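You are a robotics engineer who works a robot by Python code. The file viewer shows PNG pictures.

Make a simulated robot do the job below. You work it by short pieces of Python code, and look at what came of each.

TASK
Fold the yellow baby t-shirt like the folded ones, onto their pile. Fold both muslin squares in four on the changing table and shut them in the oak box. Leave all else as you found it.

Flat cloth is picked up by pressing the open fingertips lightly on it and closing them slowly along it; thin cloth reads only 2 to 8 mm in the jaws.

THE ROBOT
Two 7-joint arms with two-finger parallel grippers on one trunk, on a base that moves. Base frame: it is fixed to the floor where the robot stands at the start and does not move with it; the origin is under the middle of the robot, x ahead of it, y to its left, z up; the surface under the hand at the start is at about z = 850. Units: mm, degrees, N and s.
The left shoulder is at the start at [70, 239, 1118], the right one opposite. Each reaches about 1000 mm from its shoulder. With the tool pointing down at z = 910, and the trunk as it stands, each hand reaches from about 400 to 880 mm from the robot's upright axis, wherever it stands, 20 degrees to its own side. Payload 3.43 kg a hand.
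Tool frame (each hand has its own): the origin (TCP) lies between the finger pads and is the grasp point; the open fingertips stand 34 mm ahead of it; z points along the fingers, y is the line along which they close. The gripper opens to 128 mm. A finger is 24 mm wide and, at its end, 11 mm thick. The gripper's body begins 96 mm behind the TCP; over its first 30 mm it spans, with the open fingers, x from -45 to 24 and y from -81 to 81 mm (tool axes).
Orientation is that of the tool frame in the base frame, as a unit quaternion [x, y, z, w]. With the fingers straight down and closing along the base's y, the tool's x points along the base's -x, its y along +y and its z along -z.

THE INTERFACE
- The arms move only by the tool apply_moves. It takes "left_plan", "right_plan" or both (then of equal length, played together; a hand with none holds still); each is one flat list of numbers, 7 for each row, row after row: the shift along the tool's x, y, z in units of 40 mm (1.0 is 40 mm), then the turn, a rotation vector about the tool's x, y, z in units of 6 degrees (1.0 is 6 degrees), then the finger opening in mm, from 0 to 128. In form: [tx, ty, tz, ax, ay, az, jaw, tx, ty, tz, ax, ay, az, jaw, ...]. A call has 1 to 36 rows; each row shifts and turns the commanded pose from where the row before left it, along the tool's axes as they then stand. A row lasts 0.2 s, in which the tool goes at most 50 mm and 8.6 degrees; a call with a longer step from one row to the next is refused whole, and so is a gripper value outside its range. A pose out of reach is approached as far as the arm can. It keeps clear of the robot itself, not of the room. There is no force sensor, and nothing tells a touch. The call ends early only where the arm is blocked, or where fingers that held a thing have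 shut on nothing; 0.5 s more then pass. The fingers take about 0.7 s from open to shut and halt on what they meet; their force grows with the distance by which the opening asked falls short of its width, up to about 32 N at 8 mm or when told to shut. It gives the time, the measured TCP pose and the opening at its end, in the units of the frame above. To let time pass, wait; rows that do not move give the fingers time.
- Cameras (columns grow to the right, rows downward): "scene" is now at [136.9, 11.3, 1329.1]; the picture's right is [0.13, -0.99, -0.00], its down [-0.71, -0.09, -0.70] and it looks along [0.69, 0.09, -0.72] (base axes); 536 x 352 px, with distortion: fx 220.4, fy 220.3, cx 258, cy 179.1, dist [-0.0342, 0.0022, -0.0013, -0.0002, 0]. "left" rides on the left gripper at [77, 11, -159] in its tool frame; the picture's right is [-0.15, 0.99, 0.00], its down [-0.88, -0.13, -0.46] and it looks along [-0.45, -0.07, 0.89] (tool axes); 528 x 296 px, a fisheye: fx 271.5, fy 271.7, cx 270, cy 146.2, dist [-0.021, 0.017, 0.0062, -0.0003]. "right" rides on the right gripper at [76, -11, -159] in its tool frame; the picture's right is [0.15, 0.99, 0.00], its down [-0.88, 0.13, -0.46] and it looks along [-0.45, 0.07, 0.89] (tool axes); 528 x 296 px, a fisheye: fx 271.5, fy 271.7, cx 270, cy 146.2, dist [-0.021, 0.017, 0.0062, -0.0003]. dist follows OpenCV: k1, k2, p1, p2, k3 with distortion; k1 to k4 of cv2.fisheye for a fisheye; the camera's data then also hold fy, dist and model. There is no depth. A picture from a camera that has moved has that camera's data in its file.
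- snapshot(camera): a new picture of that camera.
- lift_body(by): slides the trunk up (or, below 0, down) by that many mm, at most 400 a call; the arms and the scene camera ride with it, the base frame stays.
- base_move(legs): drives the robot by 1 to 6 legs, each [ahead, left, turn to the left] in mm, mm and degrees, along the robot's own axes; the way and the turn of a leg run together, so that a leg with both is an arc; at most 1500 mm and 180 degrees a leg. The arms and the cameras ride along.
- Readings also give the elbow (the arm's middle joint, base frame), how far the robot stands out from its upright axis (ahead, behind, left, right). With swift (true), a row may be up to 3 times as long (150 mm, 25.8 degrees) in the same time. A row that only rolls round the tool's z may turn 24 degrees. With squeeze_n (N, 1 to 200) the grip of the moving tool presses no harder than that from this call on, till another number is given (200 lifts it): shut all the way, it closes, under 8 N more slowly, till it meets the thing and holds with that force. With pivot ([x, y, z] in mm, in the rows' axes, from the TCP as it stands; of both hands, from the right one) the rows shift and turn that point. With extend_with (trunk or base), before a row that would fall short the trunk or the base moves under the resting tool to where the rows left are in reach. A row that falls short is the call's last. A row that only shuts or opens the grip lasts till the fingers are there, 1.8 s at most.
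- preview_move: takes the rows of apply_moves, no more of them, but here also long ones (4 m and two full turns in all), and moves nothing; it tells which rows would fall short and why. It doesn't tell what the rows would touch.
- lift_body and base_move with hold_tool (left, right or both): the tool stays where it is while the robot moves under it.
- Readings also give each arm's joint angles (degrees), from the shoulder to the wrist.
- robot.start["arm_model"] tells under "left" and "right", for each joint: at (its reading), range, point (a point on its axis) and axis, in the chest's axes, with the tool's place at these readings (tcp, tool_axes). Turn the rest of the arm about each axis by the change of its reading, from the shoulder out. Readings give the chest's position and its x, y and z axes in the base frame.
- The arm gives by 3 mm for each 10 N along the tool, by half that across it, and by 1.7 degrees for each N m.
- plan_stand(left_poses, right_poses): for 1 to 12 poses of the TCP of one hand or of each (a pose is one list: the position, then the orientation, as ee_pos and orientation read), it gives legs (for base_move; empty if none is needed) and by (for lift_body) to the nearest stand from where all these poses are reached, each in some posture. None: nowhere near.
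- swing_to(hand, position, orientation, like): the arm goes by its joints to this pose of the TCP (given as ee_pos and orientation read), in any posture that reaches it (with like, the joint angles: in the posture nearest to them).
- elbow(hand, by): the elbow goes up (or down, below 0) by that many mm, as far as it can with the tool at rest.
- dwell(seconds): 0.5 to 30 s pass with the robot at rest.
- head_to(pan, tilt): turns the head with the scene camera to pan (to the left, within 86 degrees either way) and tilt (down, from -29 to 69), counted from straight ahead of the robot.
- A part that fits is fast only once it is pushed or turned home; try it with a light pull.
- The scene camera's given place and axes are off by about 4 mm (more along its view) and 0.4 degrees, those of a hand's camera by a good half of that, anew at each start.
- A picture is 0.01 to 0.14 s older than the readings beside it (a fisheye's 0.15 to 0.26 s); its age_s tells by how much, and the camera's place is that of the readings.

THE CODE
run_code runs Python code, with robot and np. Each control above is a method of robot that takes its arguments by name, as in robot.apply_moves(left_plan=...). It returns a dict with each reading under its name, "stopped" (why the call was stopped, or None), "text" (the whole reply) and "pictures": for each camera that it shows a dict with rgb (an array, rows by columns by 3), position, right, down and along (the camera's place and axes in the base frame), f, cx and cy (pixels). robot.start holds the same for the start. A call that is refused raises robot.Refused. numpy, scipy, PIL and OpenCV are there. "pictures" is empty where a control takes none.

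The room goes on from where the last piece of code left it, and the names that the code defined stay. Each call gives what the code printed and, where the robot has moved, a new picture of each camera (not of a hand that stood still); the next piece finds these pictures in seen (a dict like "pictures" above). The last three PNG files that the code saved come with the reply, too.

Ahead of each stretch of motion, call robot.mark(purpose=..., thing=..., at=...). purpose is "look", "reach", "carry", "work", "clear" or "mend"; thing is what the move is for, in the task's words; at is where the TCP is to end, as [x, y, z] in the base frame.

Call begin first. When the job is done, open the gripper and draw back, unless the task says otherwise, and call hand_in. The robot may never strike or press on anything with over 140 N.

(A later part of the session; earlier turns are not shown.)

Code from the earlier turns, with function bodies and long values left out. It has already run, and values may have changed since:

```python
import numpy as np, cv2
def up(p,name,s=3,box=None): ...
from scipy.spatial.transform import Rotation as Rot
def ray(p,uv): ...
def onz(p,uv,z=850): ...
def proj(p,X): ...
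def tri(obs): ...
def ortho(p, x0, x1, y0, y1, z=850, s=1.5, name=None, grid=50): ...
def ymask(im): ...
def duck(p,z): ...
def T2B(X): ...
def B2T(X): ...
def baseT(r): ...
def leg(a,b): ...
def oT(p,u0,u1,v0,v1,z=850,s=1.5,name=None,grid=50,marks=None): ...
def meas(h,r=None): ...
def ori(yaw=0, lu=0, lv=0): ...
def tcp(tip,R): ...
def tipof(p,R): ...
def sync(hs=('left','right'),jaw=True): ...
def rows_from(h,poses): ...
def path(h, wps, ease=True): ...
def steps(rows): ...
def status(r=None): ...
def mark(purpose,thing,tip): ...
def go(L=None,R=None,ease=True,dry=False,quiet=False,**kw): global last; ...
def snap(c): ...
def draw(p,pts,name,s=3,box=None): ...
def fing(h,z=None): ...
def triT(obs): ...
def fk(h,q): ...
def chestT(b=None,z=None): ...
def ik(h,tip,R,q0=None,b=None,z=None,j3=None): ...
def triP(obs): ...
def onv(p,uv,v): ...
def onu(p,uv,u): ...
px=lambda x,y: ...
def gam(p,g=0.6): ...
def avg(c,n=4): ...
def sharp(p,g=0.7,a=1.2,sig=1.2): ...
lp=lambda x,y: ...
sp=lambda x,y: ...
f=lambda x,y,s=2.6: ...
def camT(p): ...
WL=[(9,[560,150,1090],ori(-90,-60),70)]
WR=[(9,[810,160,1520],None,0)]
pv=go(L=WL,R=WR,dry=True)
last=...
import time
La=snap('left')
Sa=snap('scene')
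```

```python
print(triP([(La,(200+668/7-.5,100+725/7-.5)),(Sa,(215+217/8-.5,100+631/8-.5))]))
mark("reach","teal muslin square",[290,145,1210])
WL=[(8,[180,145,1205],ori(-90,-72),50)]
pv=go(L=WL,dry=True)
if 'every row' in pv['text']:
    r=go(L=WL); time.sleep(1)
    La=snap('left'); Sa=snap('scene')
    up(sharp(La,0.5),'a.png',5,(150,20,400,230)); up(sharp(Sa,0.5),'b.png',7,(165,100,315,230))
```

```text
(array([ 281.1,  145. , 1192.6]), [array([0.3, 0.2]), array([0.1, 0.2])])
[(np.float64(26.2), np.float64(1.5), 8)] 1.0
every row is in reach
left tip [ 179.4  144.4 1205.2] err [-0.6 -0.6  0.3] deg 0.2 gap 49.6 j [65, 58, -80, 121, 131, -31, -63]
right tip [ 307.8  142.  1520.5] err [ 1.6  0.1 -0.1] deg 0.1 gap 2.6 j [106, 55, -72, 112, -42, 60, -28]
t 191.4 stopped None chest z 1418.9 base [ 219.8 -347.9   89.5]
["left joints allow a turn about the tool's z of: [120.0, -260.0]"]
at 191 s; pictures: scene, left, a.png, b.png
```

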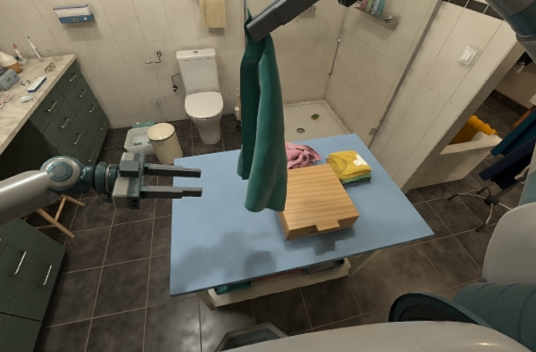

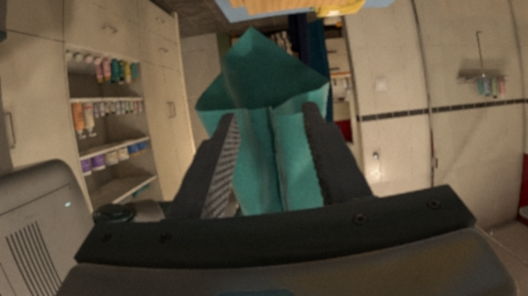

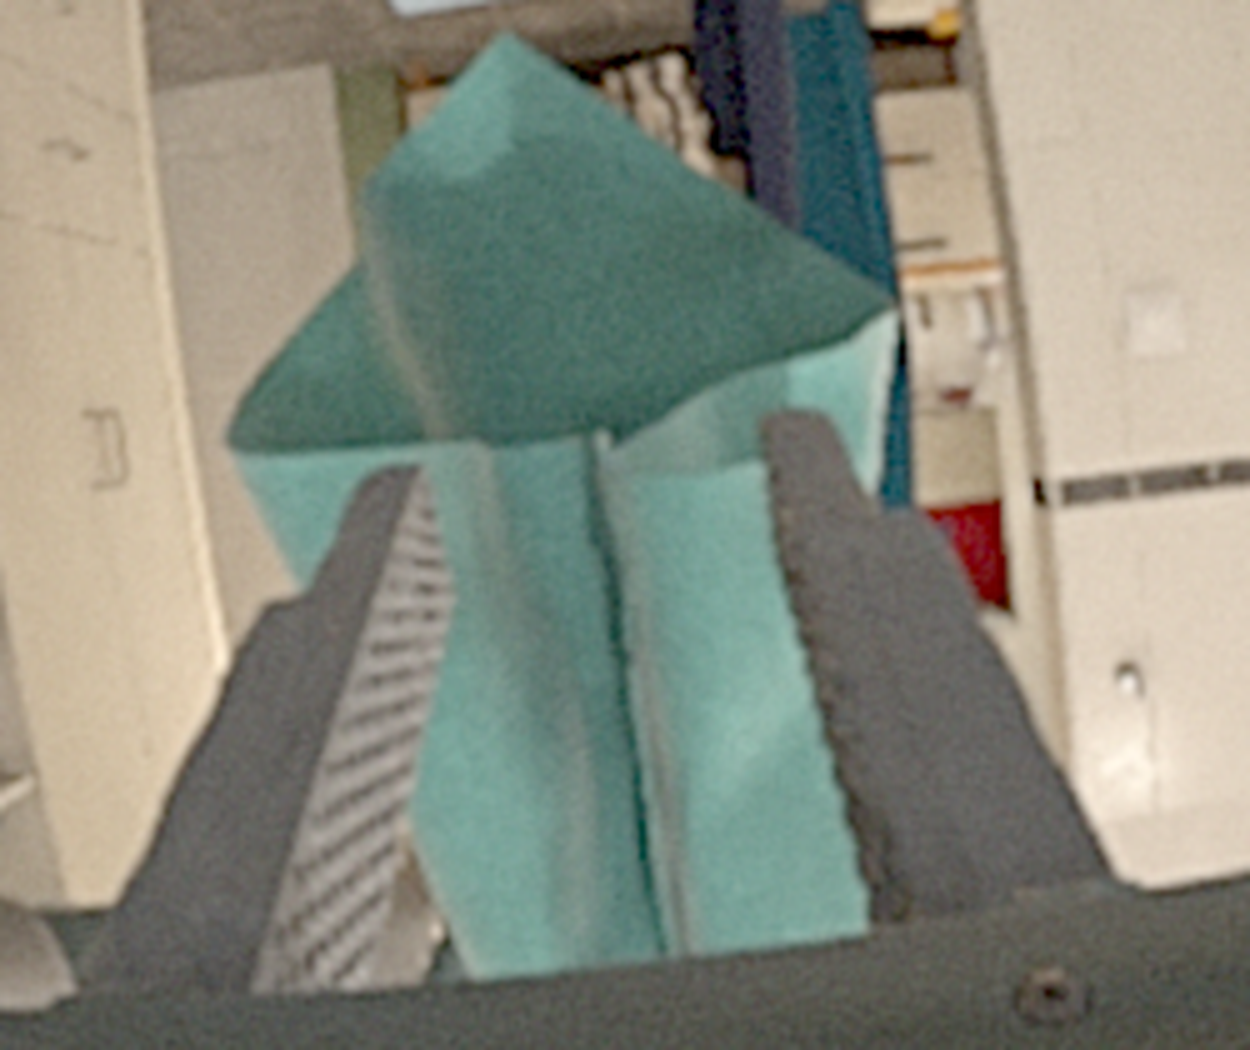

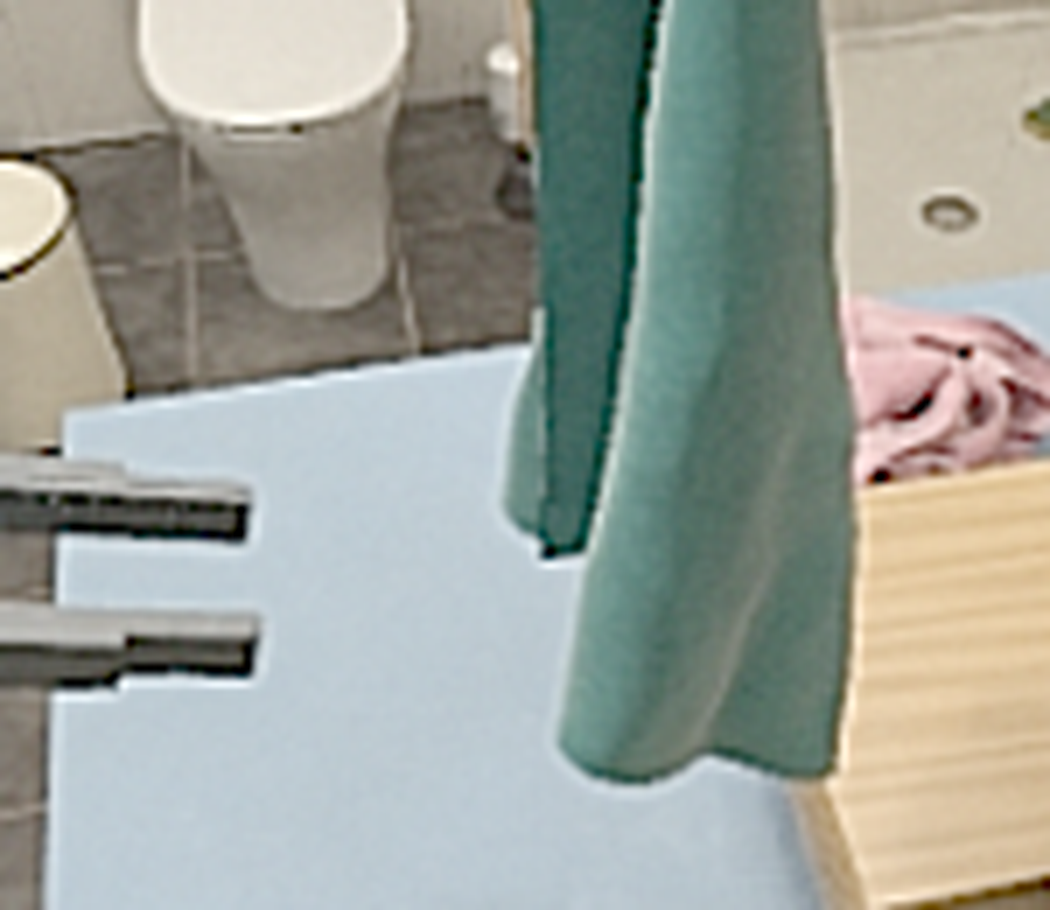

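```python
def rz(a,R): return Rot.from_euler('z',a,degrees=True)*R
print(onu(La,[(328,82),(196,108)],285), triP([(La,(150+615/5-.5,20+447/5-.5)),(Sa,(165+542/7-.5,100+558/7-.5))]))
Rc=rz(15,ori(-90,-74))
r=go(L=[(4,[245,136,1210],Rc,30),(4,[290,148,1205],None,30)])
time.sleep(0.5)
La=snap('left'); Sa=snap('scene')
up(sharp(La,0.5),'a.png',5,(150,0,400,210)); up(sharp(Sa,0.5),'b.png',9,(195,130,305,230))
```

```text
[[ 285.   211.4 1175. ]
 [ 285.    53.3 1182.9]] (array([ 281.5,  142.3, 1196.7]), [array([-1.3, -0.8]), array([-0.1, -0.7])])
left tip [ 290.   148.  1204.5] err [ 0.  -0.1 -0.5] deg 0.3 gap 29.6 j [101, 36, -131, 132, 131, 26, -50]
right tip [ 308.5  141.9 1520.5] err [ 2.2 -0.  -0.1] deg 0.1 gap 2.6 j [107, 55, -72, 113, -42, 60, -28]
t 193.9 stopped None chest z 1419.1 base [ 219.8 -347.9   89.5]
["left joints allow a turn about the tool's z of: [140.0, -260.0]"]
at 195 s; pictures: scene, left, a.png, b.png
```

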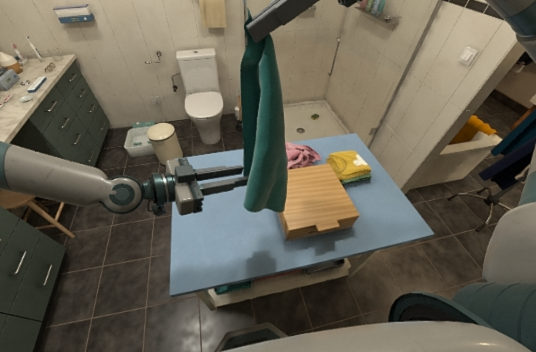

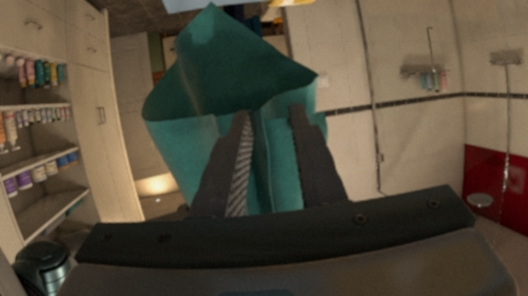

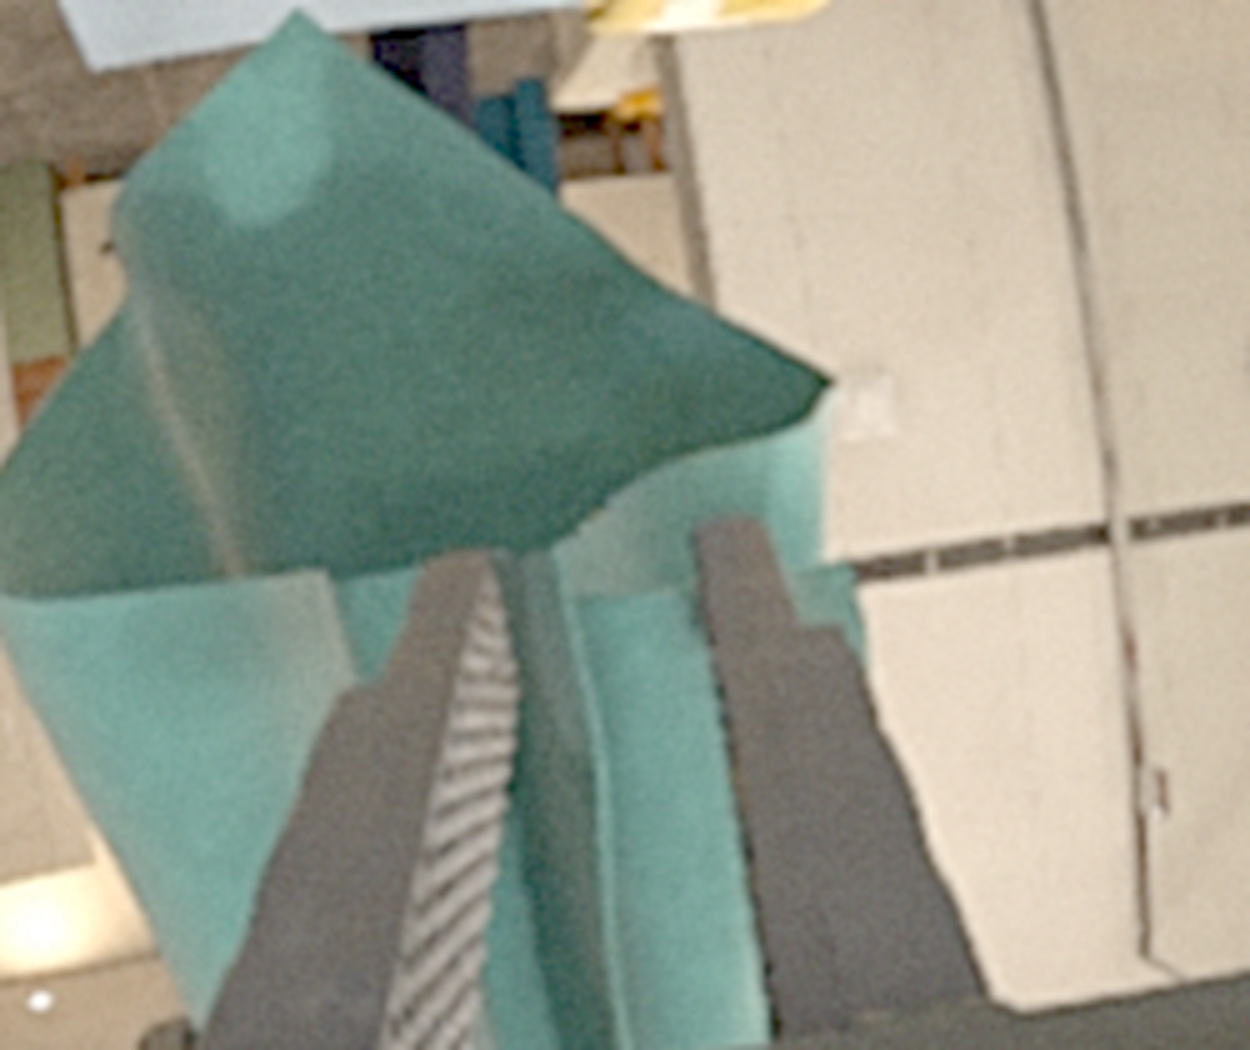

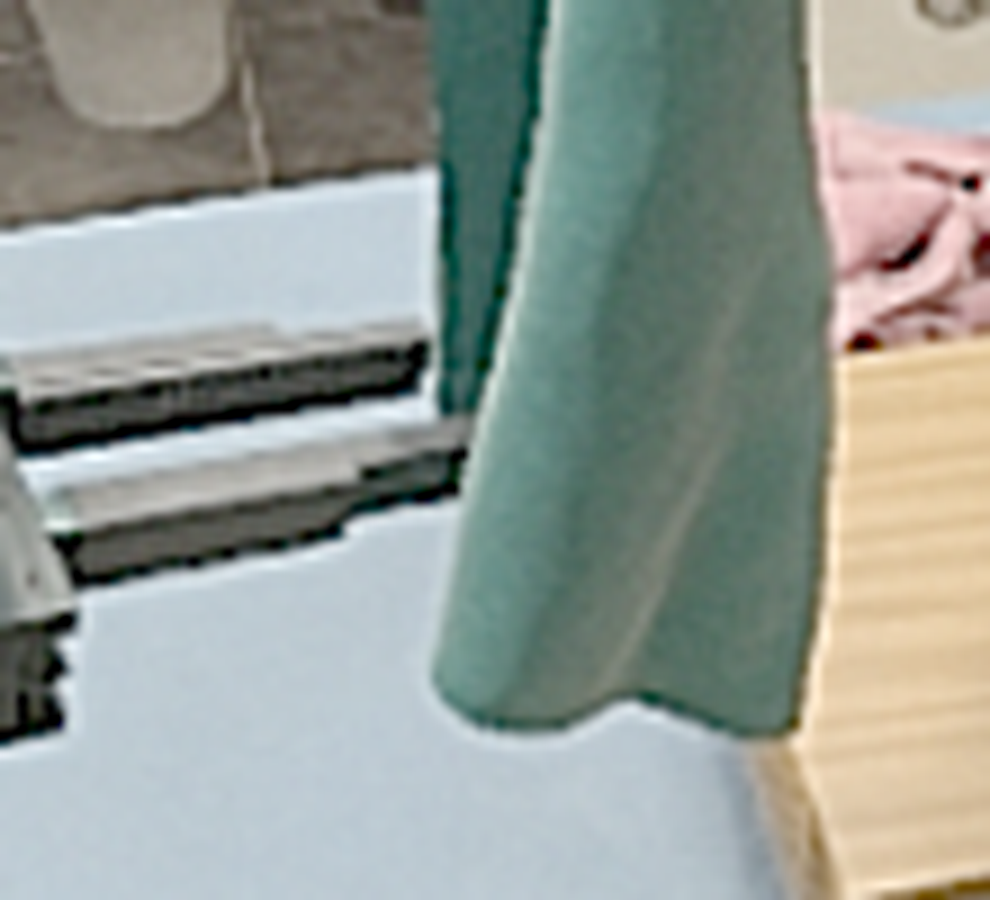

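```python
sync()
mark("mend","teal muslin square",[185,225,1212])
Rc=rz(-40,ori(-90,-72)); Rr=rz(45,ori(-90,60))
WL=[(3,[235,140,1208],rz(8,ori(-90,-73)),36),(7,[175,220,1222],Rc,40)]; WR=[(2,None,None,0),(8,[308,142,1520],Rr,0)]
pv=go(L=WL,R=WR,dry=True)
if 'every row' in pv['text']:
    r=go(L=WL,R=WR); time.sleep(2)
    La=snap('left'); Sa=snap('scene')
    up(sharp(La,0.5),'a.png',5,(150,0,400,210)); up(sharp(Sa,0.5),'b.png',7,(165,90,315,230))
```

```text
[(np.float64(24.2), np.float64(6.9), 10), (np.float64(2.9), np.float64(5.6), 10)] 1.0
every row is in reach
left tip [ 174.3  220.6 1220.9] err [-0.7  0.6 -1.2] deg 0.3 gap 39.6 j [71, 30, -72, 70, 144, -93, -89]
right tip [ 305.7  142.  1519.7] err [-2.3  0.  -0.4] deg 0.2 gap 2.6 j [100, 33, -67, 81, -25, 100, -62]
t 199.0 stopped None chest z 1418.1 base [ 219.8 -347.9   89.5]
["left joints allow a turn about the tool's z of: [90.0, -270.0]", "right joints allow a turn about the tool's z of: [280.0, -130.0]"]
at 201 s; pictures: scene, right, left, a.png, b.png
```

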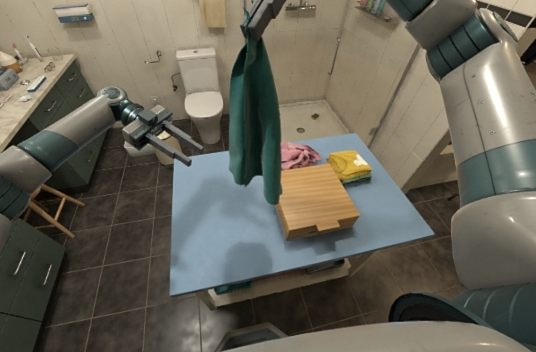

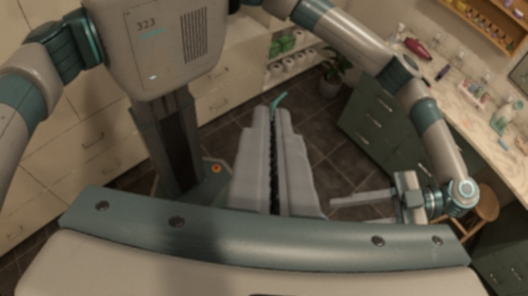

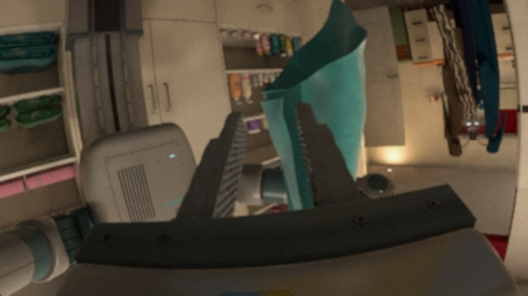

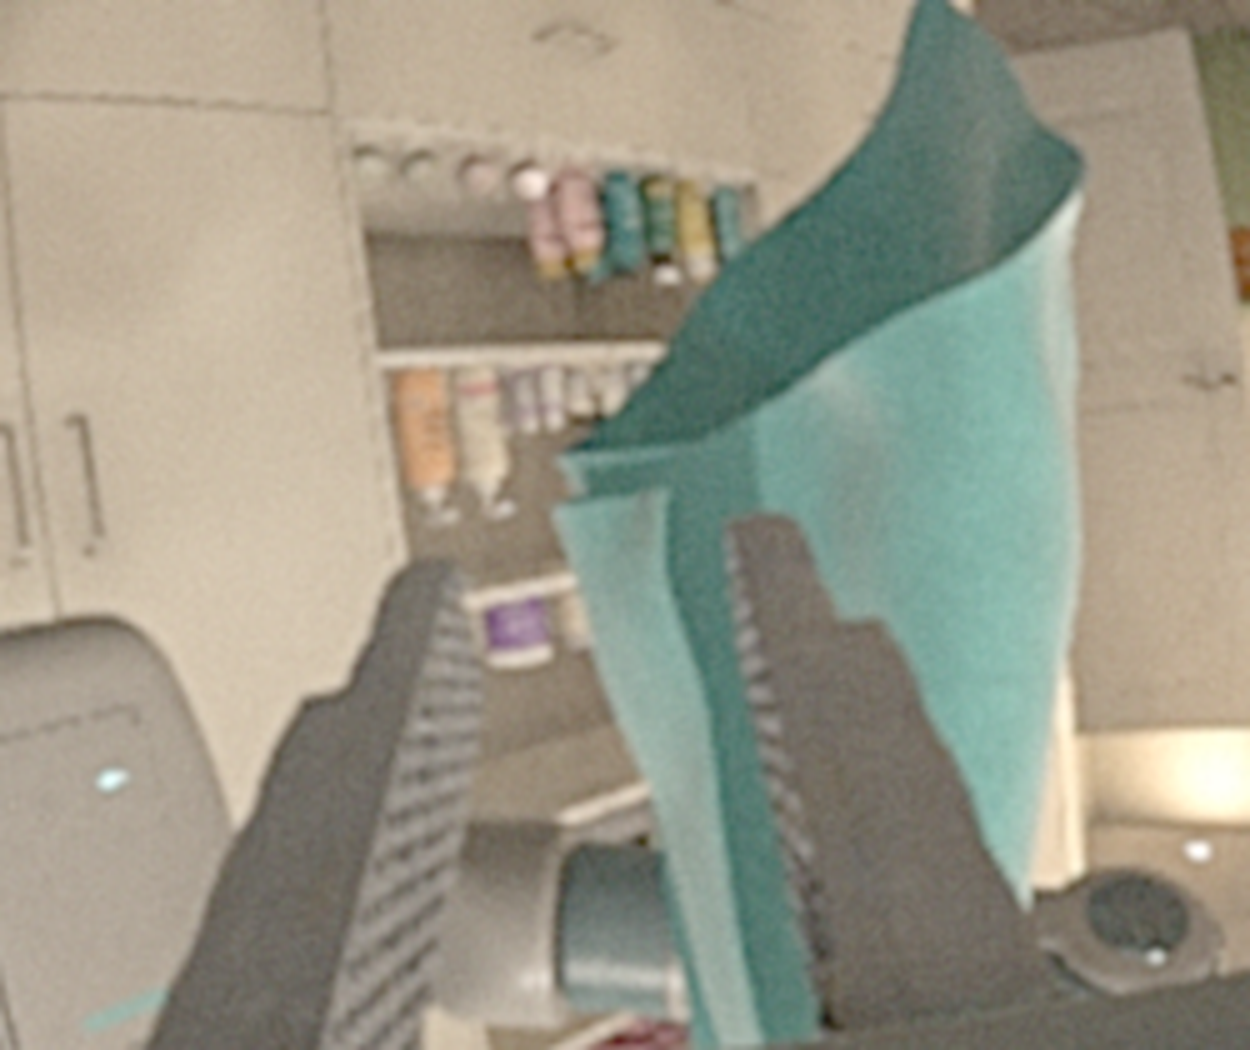

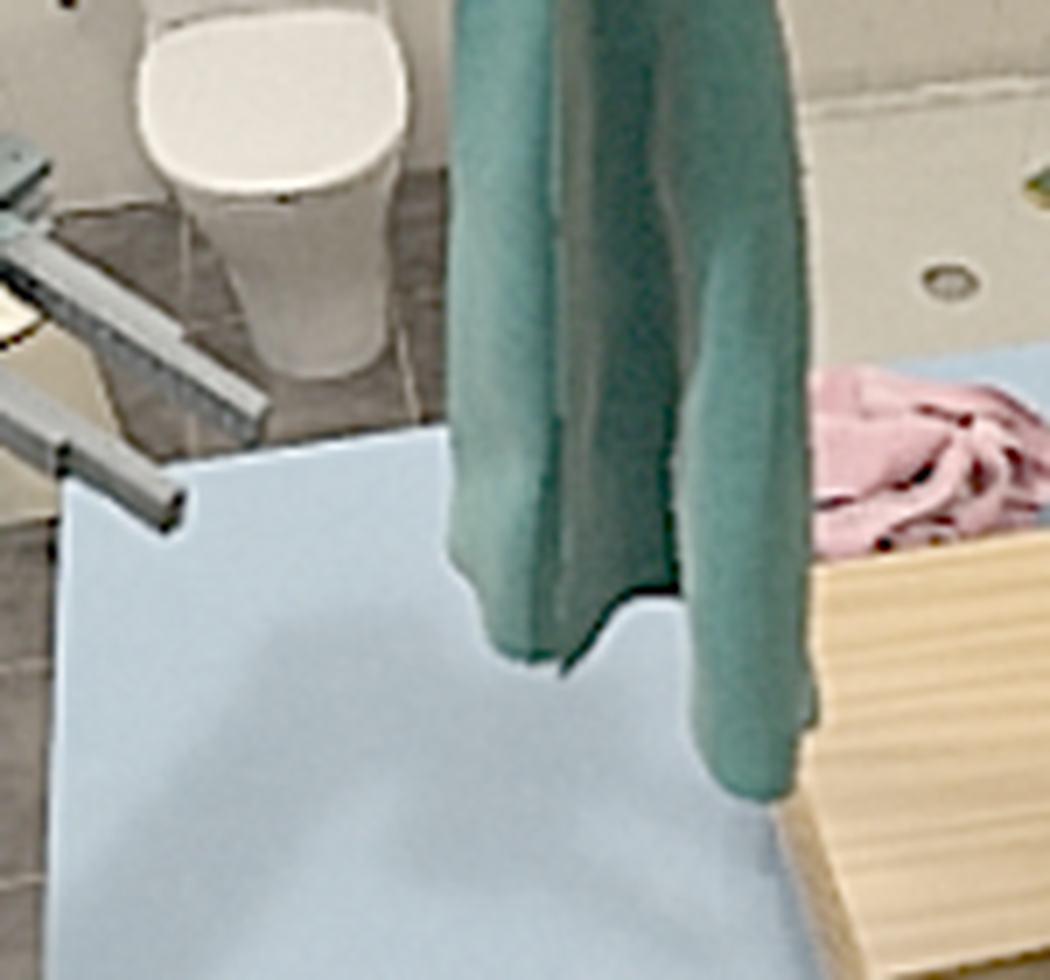

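```python
La=snap('left'); Sa=snap('scene')
up(sharp(La,0.5),'a.png',10,(230,60,330,160)); up(sharp(Sa,0.5),'b.png',14,(215,140,285,210))
print(triP([(La,(150+667/5-.5,490/5-.5)),(Sa,(165+449/7-.5,90+552/7-.5))]))
print(triP([(La,(150+556/5-.5,510/5-.5)),(Sa,(165+490/7-.5,90+640/7-.5))]))
print(triP([(La,(150+560/5-.5,458/5-.5)),(Sa,(165+563/7-.5,90+675/7-.5))]))
print(camT(La)['position'])
```

```text
(array([ 252.3,  174.3, 1204.8]), [array([1.8, 1. ]), array([-0.3,  0.8])])
(array([ 261. ,  130.6, 1204.9]), [array([1. , 0.5]), array([-0.3,  0.5])])
(array([ 282.6,  116.8, 1192.7]), [array([2.9, 1.3]), array([-0.8,  1.5])])
[  23.83902304  362.14709854 1207.4       ]
at 201 s; pictures: a.png, b.png
```

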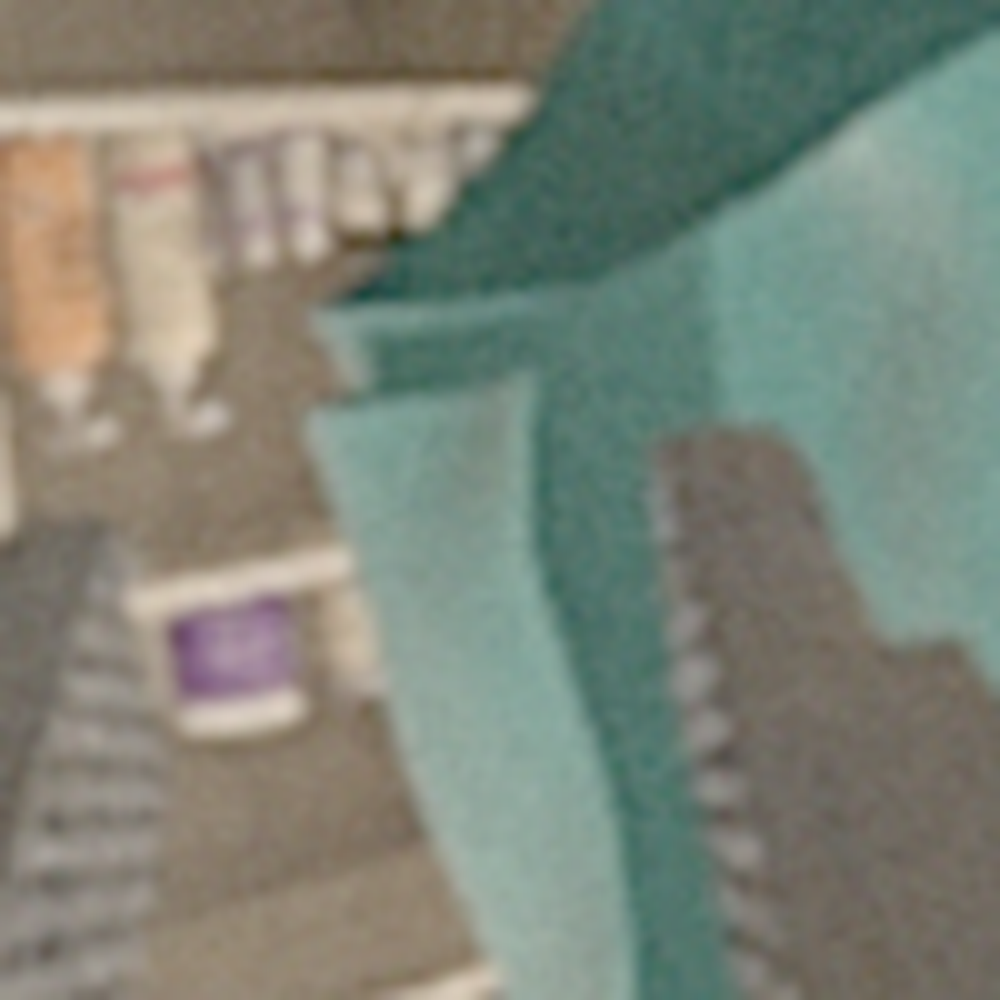

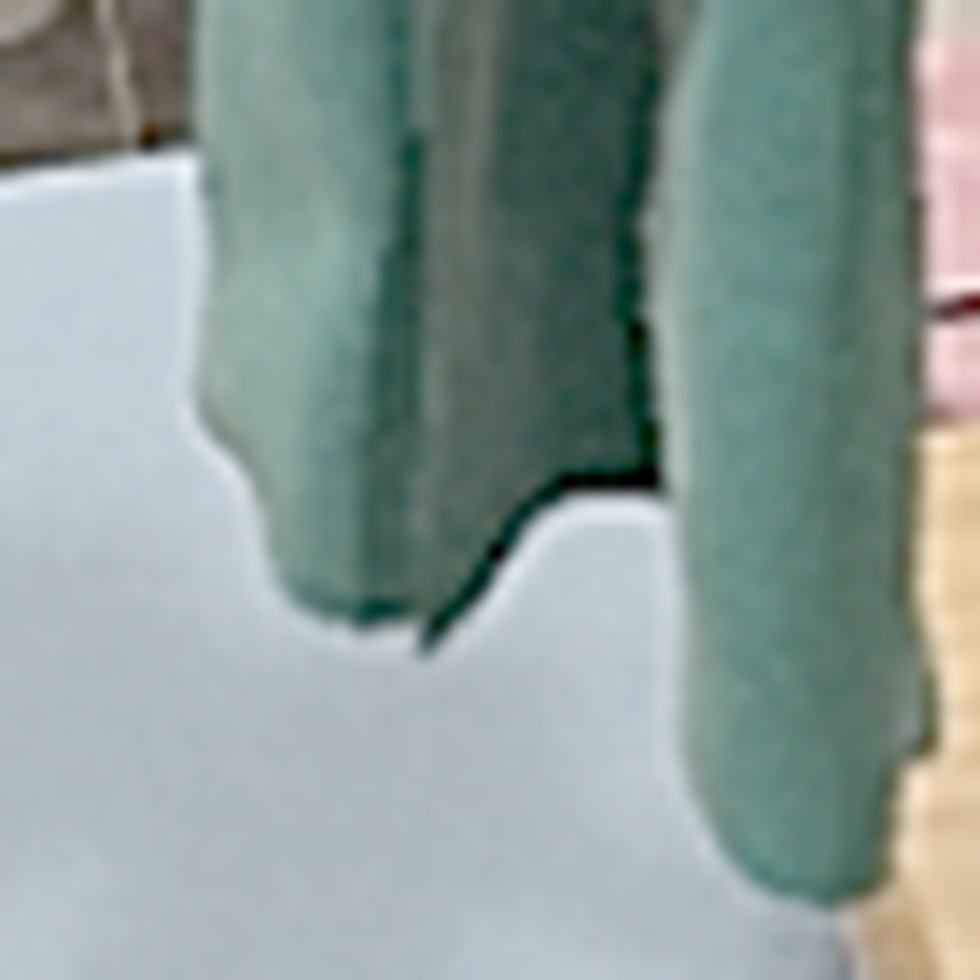

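```python
mark("reach","teal muslin square",[265,148,1215])
Rc=rz(-50,ori(-90,-72)); d=Rc.apply([0,0,1]); tg=np.array([265.5,149,1215])
WL=[(3,tg-62*d,Rc,42),(5,tg,None,42)]
pv=go(L=WL,dry=True)
if 'every row' in pv['text']:
    r=go(L=WL); time.sleep(0.7)
    La=snap('left'); Sa=snap('scene')
    up(sharp(La,0.5),'a.png',7,(200,50,350,190)); up(sharp(Sa,0.5),'b.png',11,(195,120,285,210))
```

```text
[(np.float64(26.5), np.float64(3.3), 8)] 1.0
every row is in reach
left tip [ 264.7  148.9 1214.7] err [-0.8 -0.1 -0.5] deg 0.4 gap 42.5 j [70, 23, -74, 78, 142, -89, -85]
right tip [ 306.2  141.4 1519.2] err [-1.7 -0.6 -0.9] deg 0.3 gap 2.6 j [99, 34, -67, 82, -25, 100, -62]
t 203.8 stopped None chest z 1418.8 base [ 219.8 -347.9   89.5]
["left joints allow a turn about the tool's z of: [100.0, -270.0]"]
at 204 s; pictures: scene, left, a.png, b.png
```

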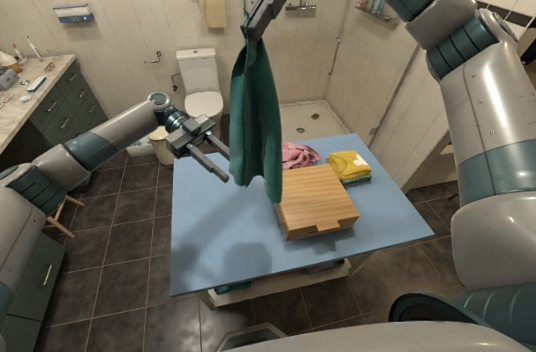

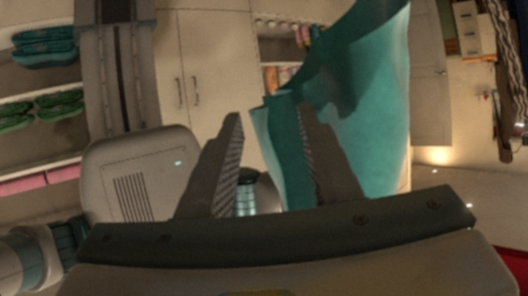

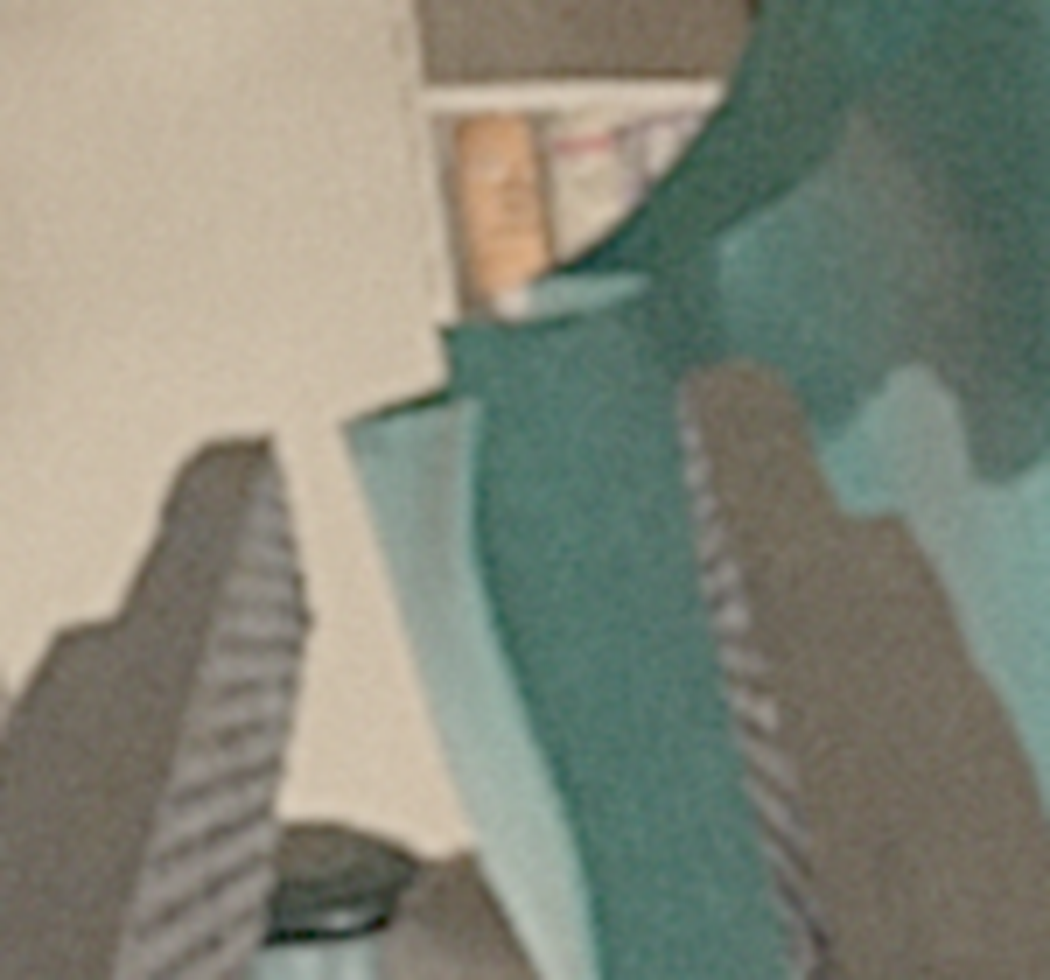

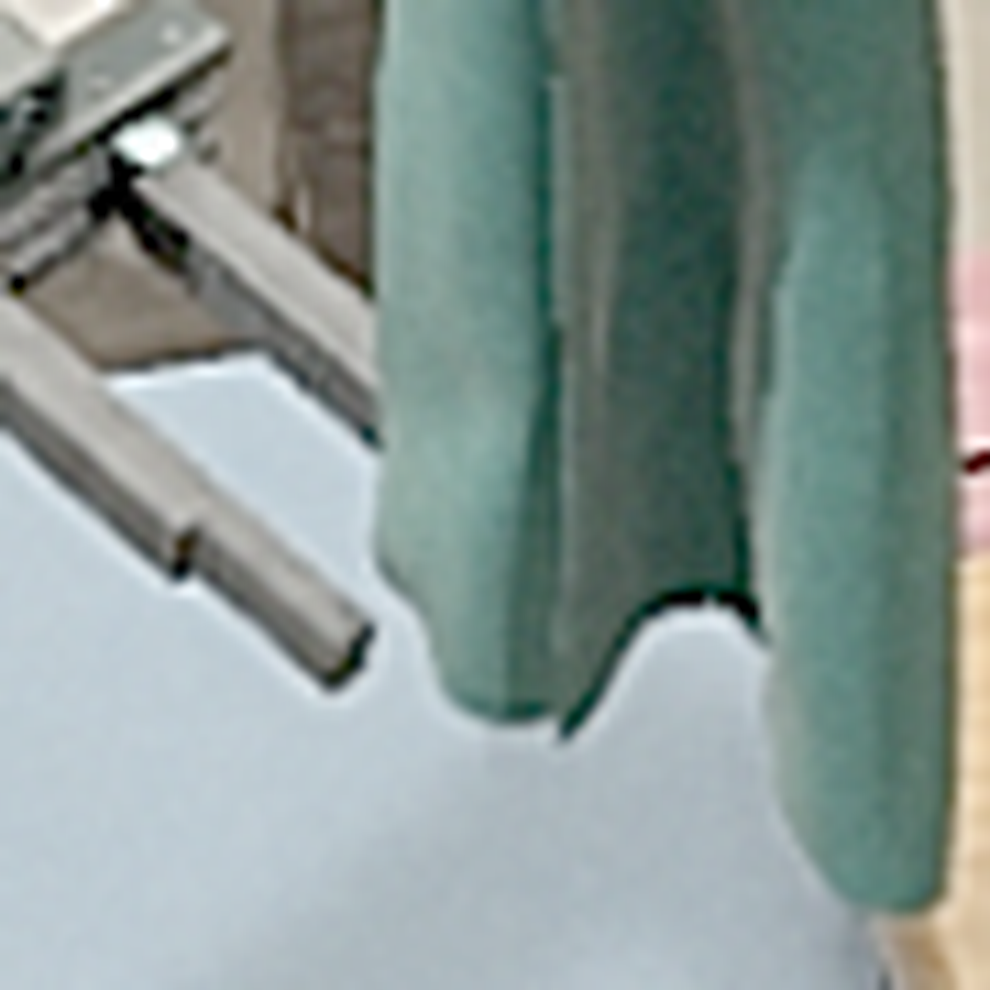

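```python
r=go(L=[(1,[265.5,148,1212],None,30),(2,[265.5,148,1211],None,0),(1,None,None,0)])
La=snap('left'); Sa=snap('scene')
up(sharp(La,0.5),'a.png',7,(200,50,350,190)); up(sharp(Sa,0.5),'b.png',11,(195,120,285,210))
def loc(h,X):
    p,R=meas(h); return R.inv().apply(np.array(X)-p)
print(np.linalg.norm(tipof(*meas('left'))-tipof(*meas('right'))))
```

```text
left tip [ 264.9  147.4 1210.7] err [-0.5 -0.5 -0.4] deg 0.3 gap 1.9 j [70, 23, -74, 78, 142, -89, -86]
right tip [ 306.2  141.3 1519.2] err [-1.7 -0.7 -0.9] deg 0.3 gap 2.6 j [99, 34, -67, 82, -25, 100, -62]
t 205.2 stopped None chest z 1418.8 base [ 219.8 -347.9   89.5]
["left joints allow a turn about the tool's z of: [100.0, -270.0]"]
311.30841246045657
at 205 s; pictures: scene, left, a.png, b.png
```

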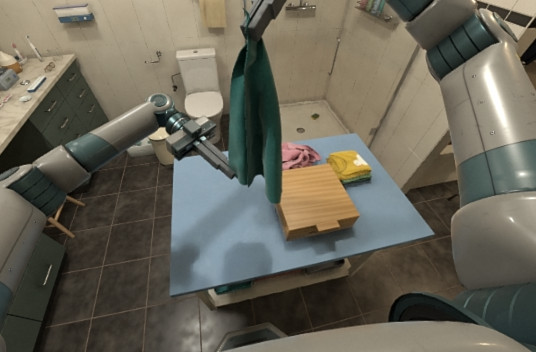

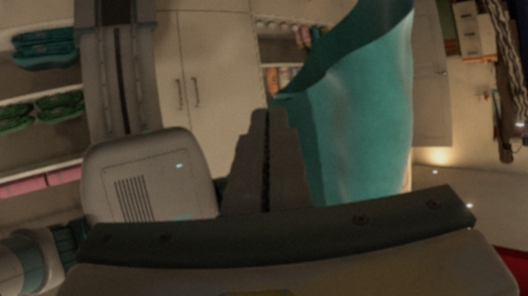

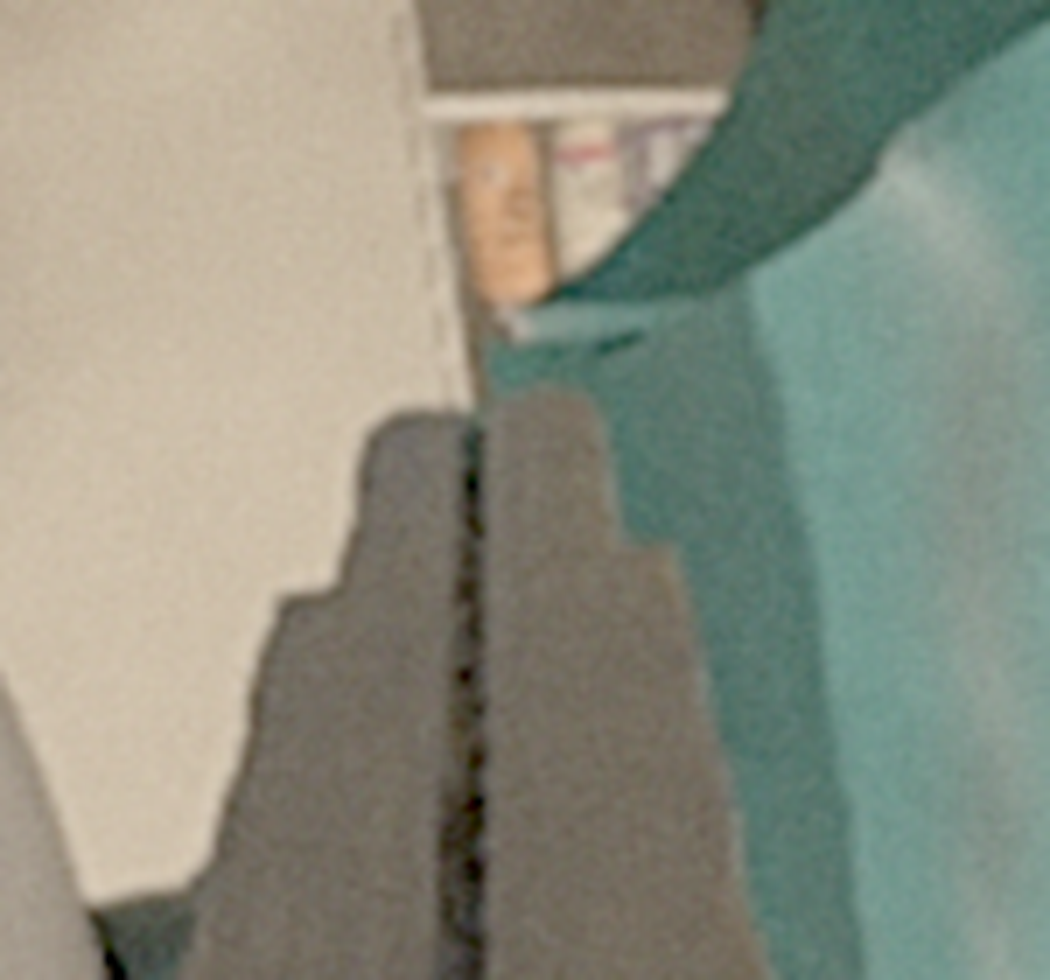

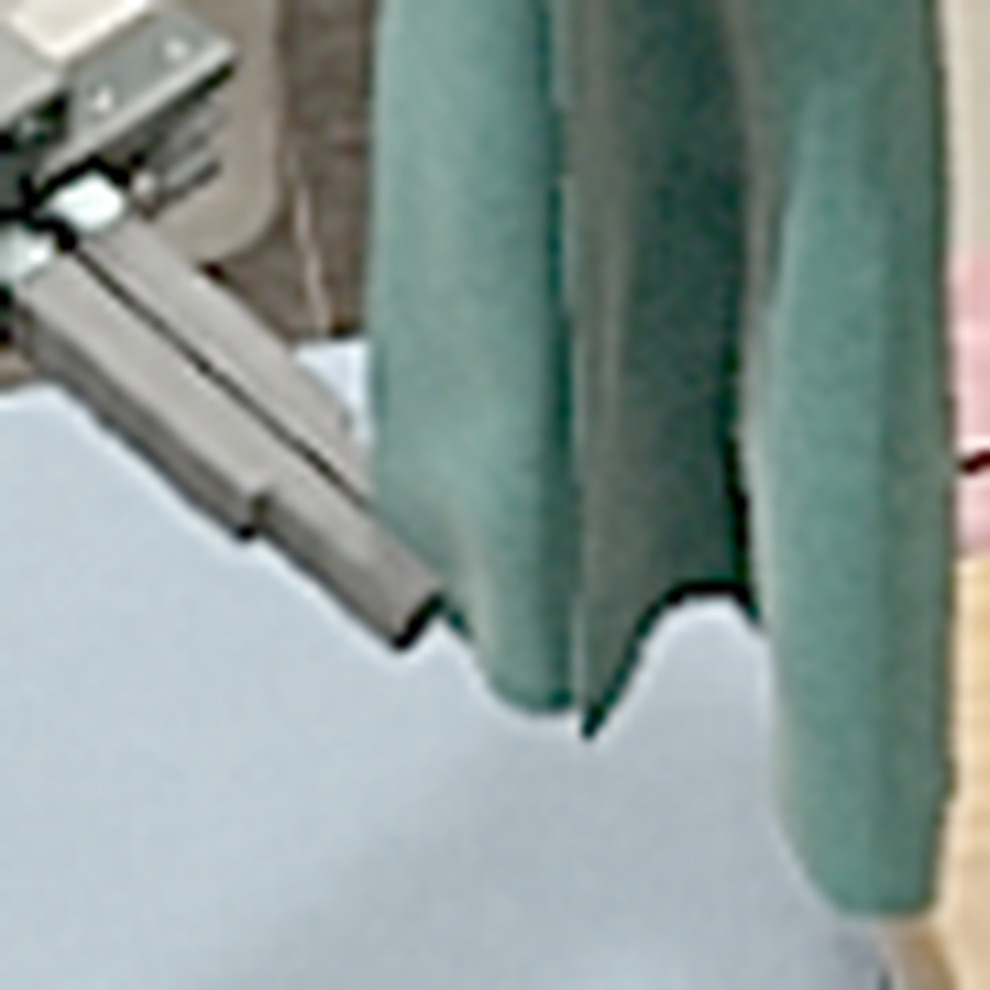

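```python
status()
p=snap('scene')
up(p,'a.png',2)
```

```text
left tip [ 264.9  147.4 1210.7] err [-0.5 -0.5 -0.4] deg 0.3 gap 1.9 j [70, 23, -74, 78, 142, -89, -86]
right tip [ 306.2  141.3 1519.2] err [-1.7 -0.7 -0.9] deg 0.3 gap 2.6 j [99, 34, -67, 82, -25, 100, -62]
t 205.2 stopped None chest z 1418.8 base [ 219.8 -347.9   89.5]
at 205 s; pictures: a.png
```

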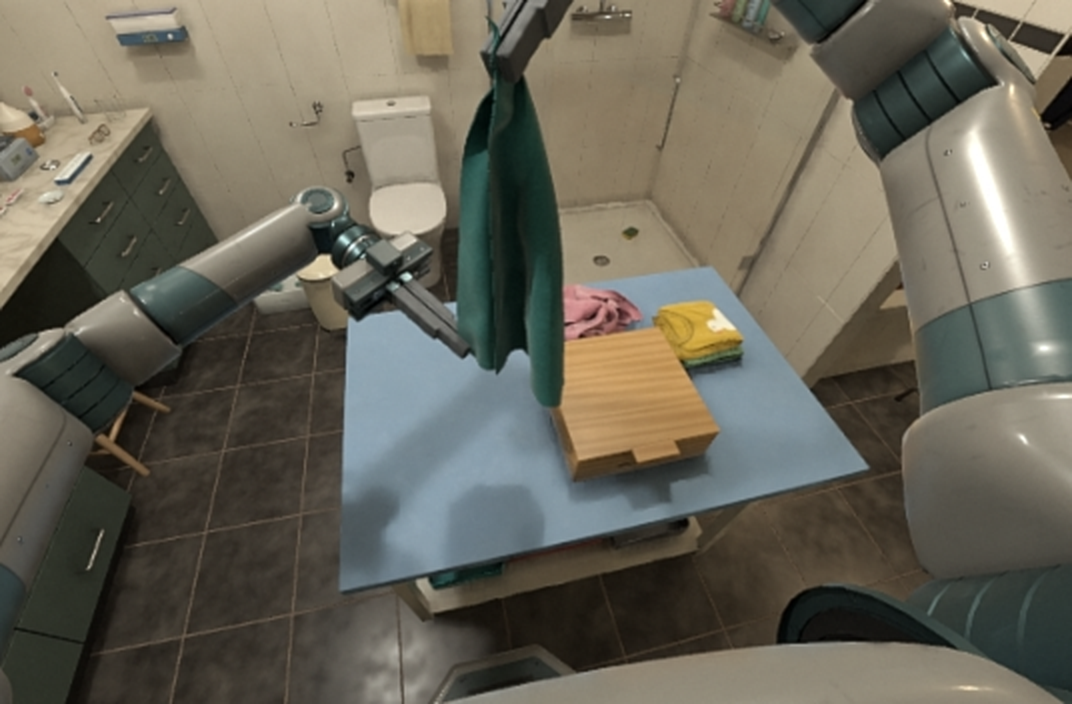

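```python
from scipy.spatial.transform import Slerp
def slerp(Ra,Rb,t): return Slerp([0,1],Rot.concatenate([Ra,Rb]))(t)
RL0=rz(-50,ori(-90,-72)); RR0=rz(45,ori(-90,60))
RL1=ori(-90,-15); RR1=ori(-90,25)
L=[];R=[]
for t in (1/3,2/3,1):
    c=np.array([285.5,144,1365])*(1-t)+np.array([208,150,1350])*t
    a=np.radians(82*(1-t)); d=(300 if t==1 else 295)/2*np.array([np.cos(a),0,np.sin(a)])
    L.append((5,c-d,slerp(RL0,RL1,t),0)); R.append((5,c+d,slerp(RR0,RR1,t),0))
pv=go(L=L,R=R,dry=True)
print(ik('left',L[-1][1],RL1),ik('right',R[-1][1],RR1))
```

```text
[(np.float64(25.8), np.float64(5.0), 15), (np.float64(18.5), np.float64(3.8), 15)] 1.0
every row is in reach
([102, 47, -73, 116, 113, -94, -15], 0.0, [-307.0, 33.0, 1494.0]) ([95, 47, -67, 116, -67, 88, -16], 0.0, [757.0, 27.0, 1460.0])
at 205 s; pictures: scene
```

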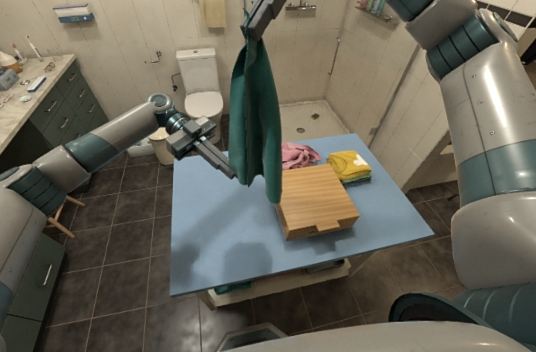

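```python
mark('work','teal muslin square',R[-1][1])
go(L=L,R=R)
p=snap('scene'); up(p,'a.png',2)
```

```text
left tip [  58.7  150.5 1350.1] err [0.6 0.4 0.1] deg 0.2 gap 1.9 j [110, 48, -84, 117, 116, -88, -18]
right tip [ 353.2  149.1 1350.2] err [-4.4 -0.9 -0. ] deg 0.7 gap 2.6 j [107, 49, -83, 118, -62, 78, -19]
t 208.7 stopped None chest z 1418.3 base [ 219.8 -347.9   89.5]
["left joints allow a turn about the tool's z of: [160.0, -220.0]", "right joints allow a turn about the tool's z of: [220.0, -160.0]"]
at 209 s; pictures: scene, right, left, a.png
```

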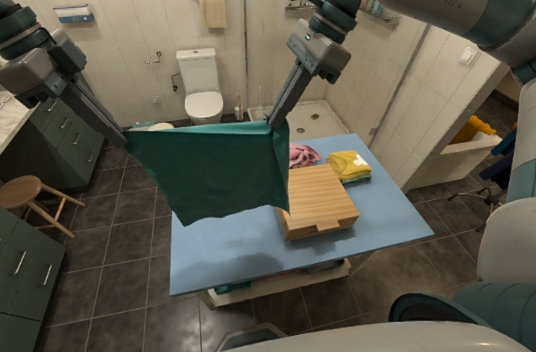

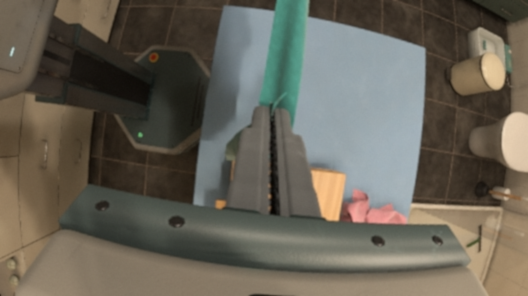

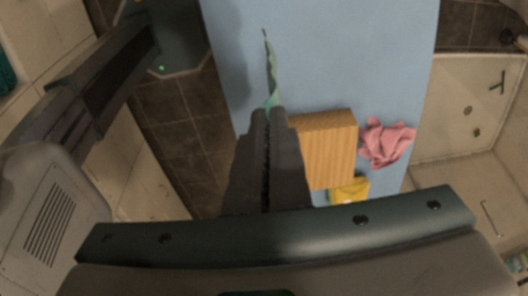

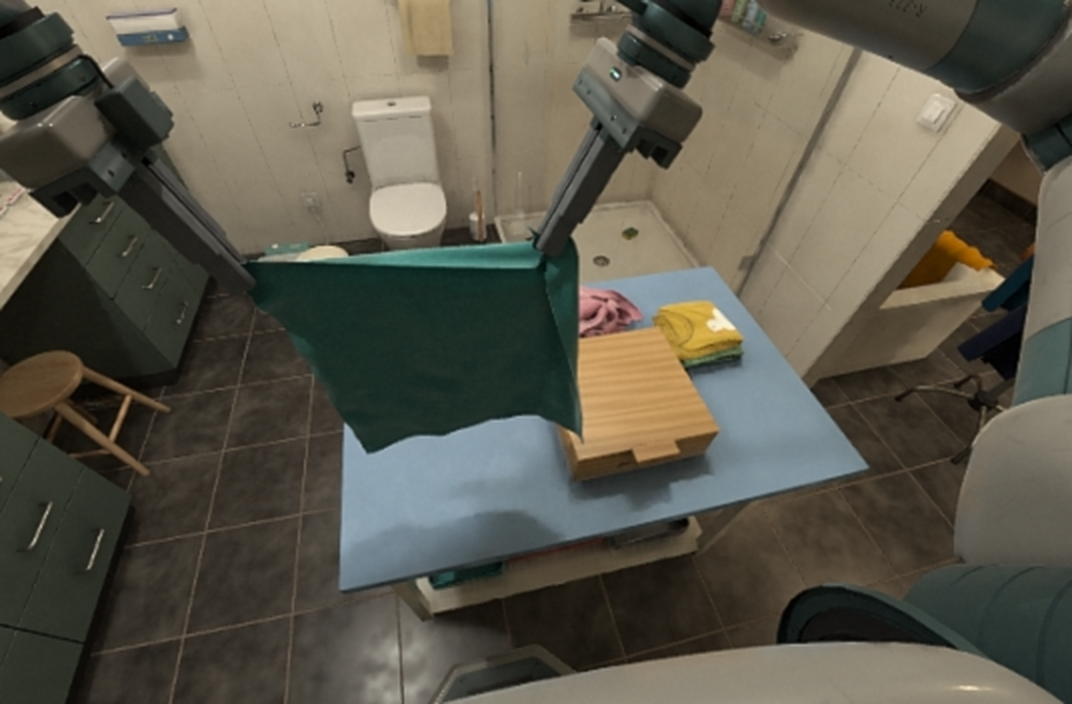

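```python
status()
p=avg('scene',4); up(p,'a.png',5,(100,90,320,240))
pr=avg('right',3); up(pr,'b.png',4,(180,0,380,200))
pl=avg('left',3); up(pl,'c.png',4,(180,0,380,200))
print(onv(p,[(127,132),(184,226),(290,221),(286,119),(266,117),(271,127),(260,208)],150))
```

```text
left tip [  58.7  150.5 1350.1] err [0.6 0.4 0.1] deg 0.2 gap 1.9 j [110, 48, -84, 117, 116, -88, -18]
right tip [ 353.2  149.1 1350.2] err [-4.4 -0.9 -0. ] deg 0.7 gap 2.6 j [107, 49, -83, 118, -62, 78, -19]
t 208.7 stopped None chest z 1418.3 base [ 219.8 -347.9   89.5]
[[  77.7  150.  1371.7]
 [  90.5  150.  1005.4]
 [ 448.4  150.   900.7]
 [ 383.5  150.  1353.5]
 [ 340.4  150.  1364.5]
 [ 352.1  150.  1338.2]
 [ 332.9  150.  1028.9]]
at 212 s; pictures: a.png, b.png, c.png
```

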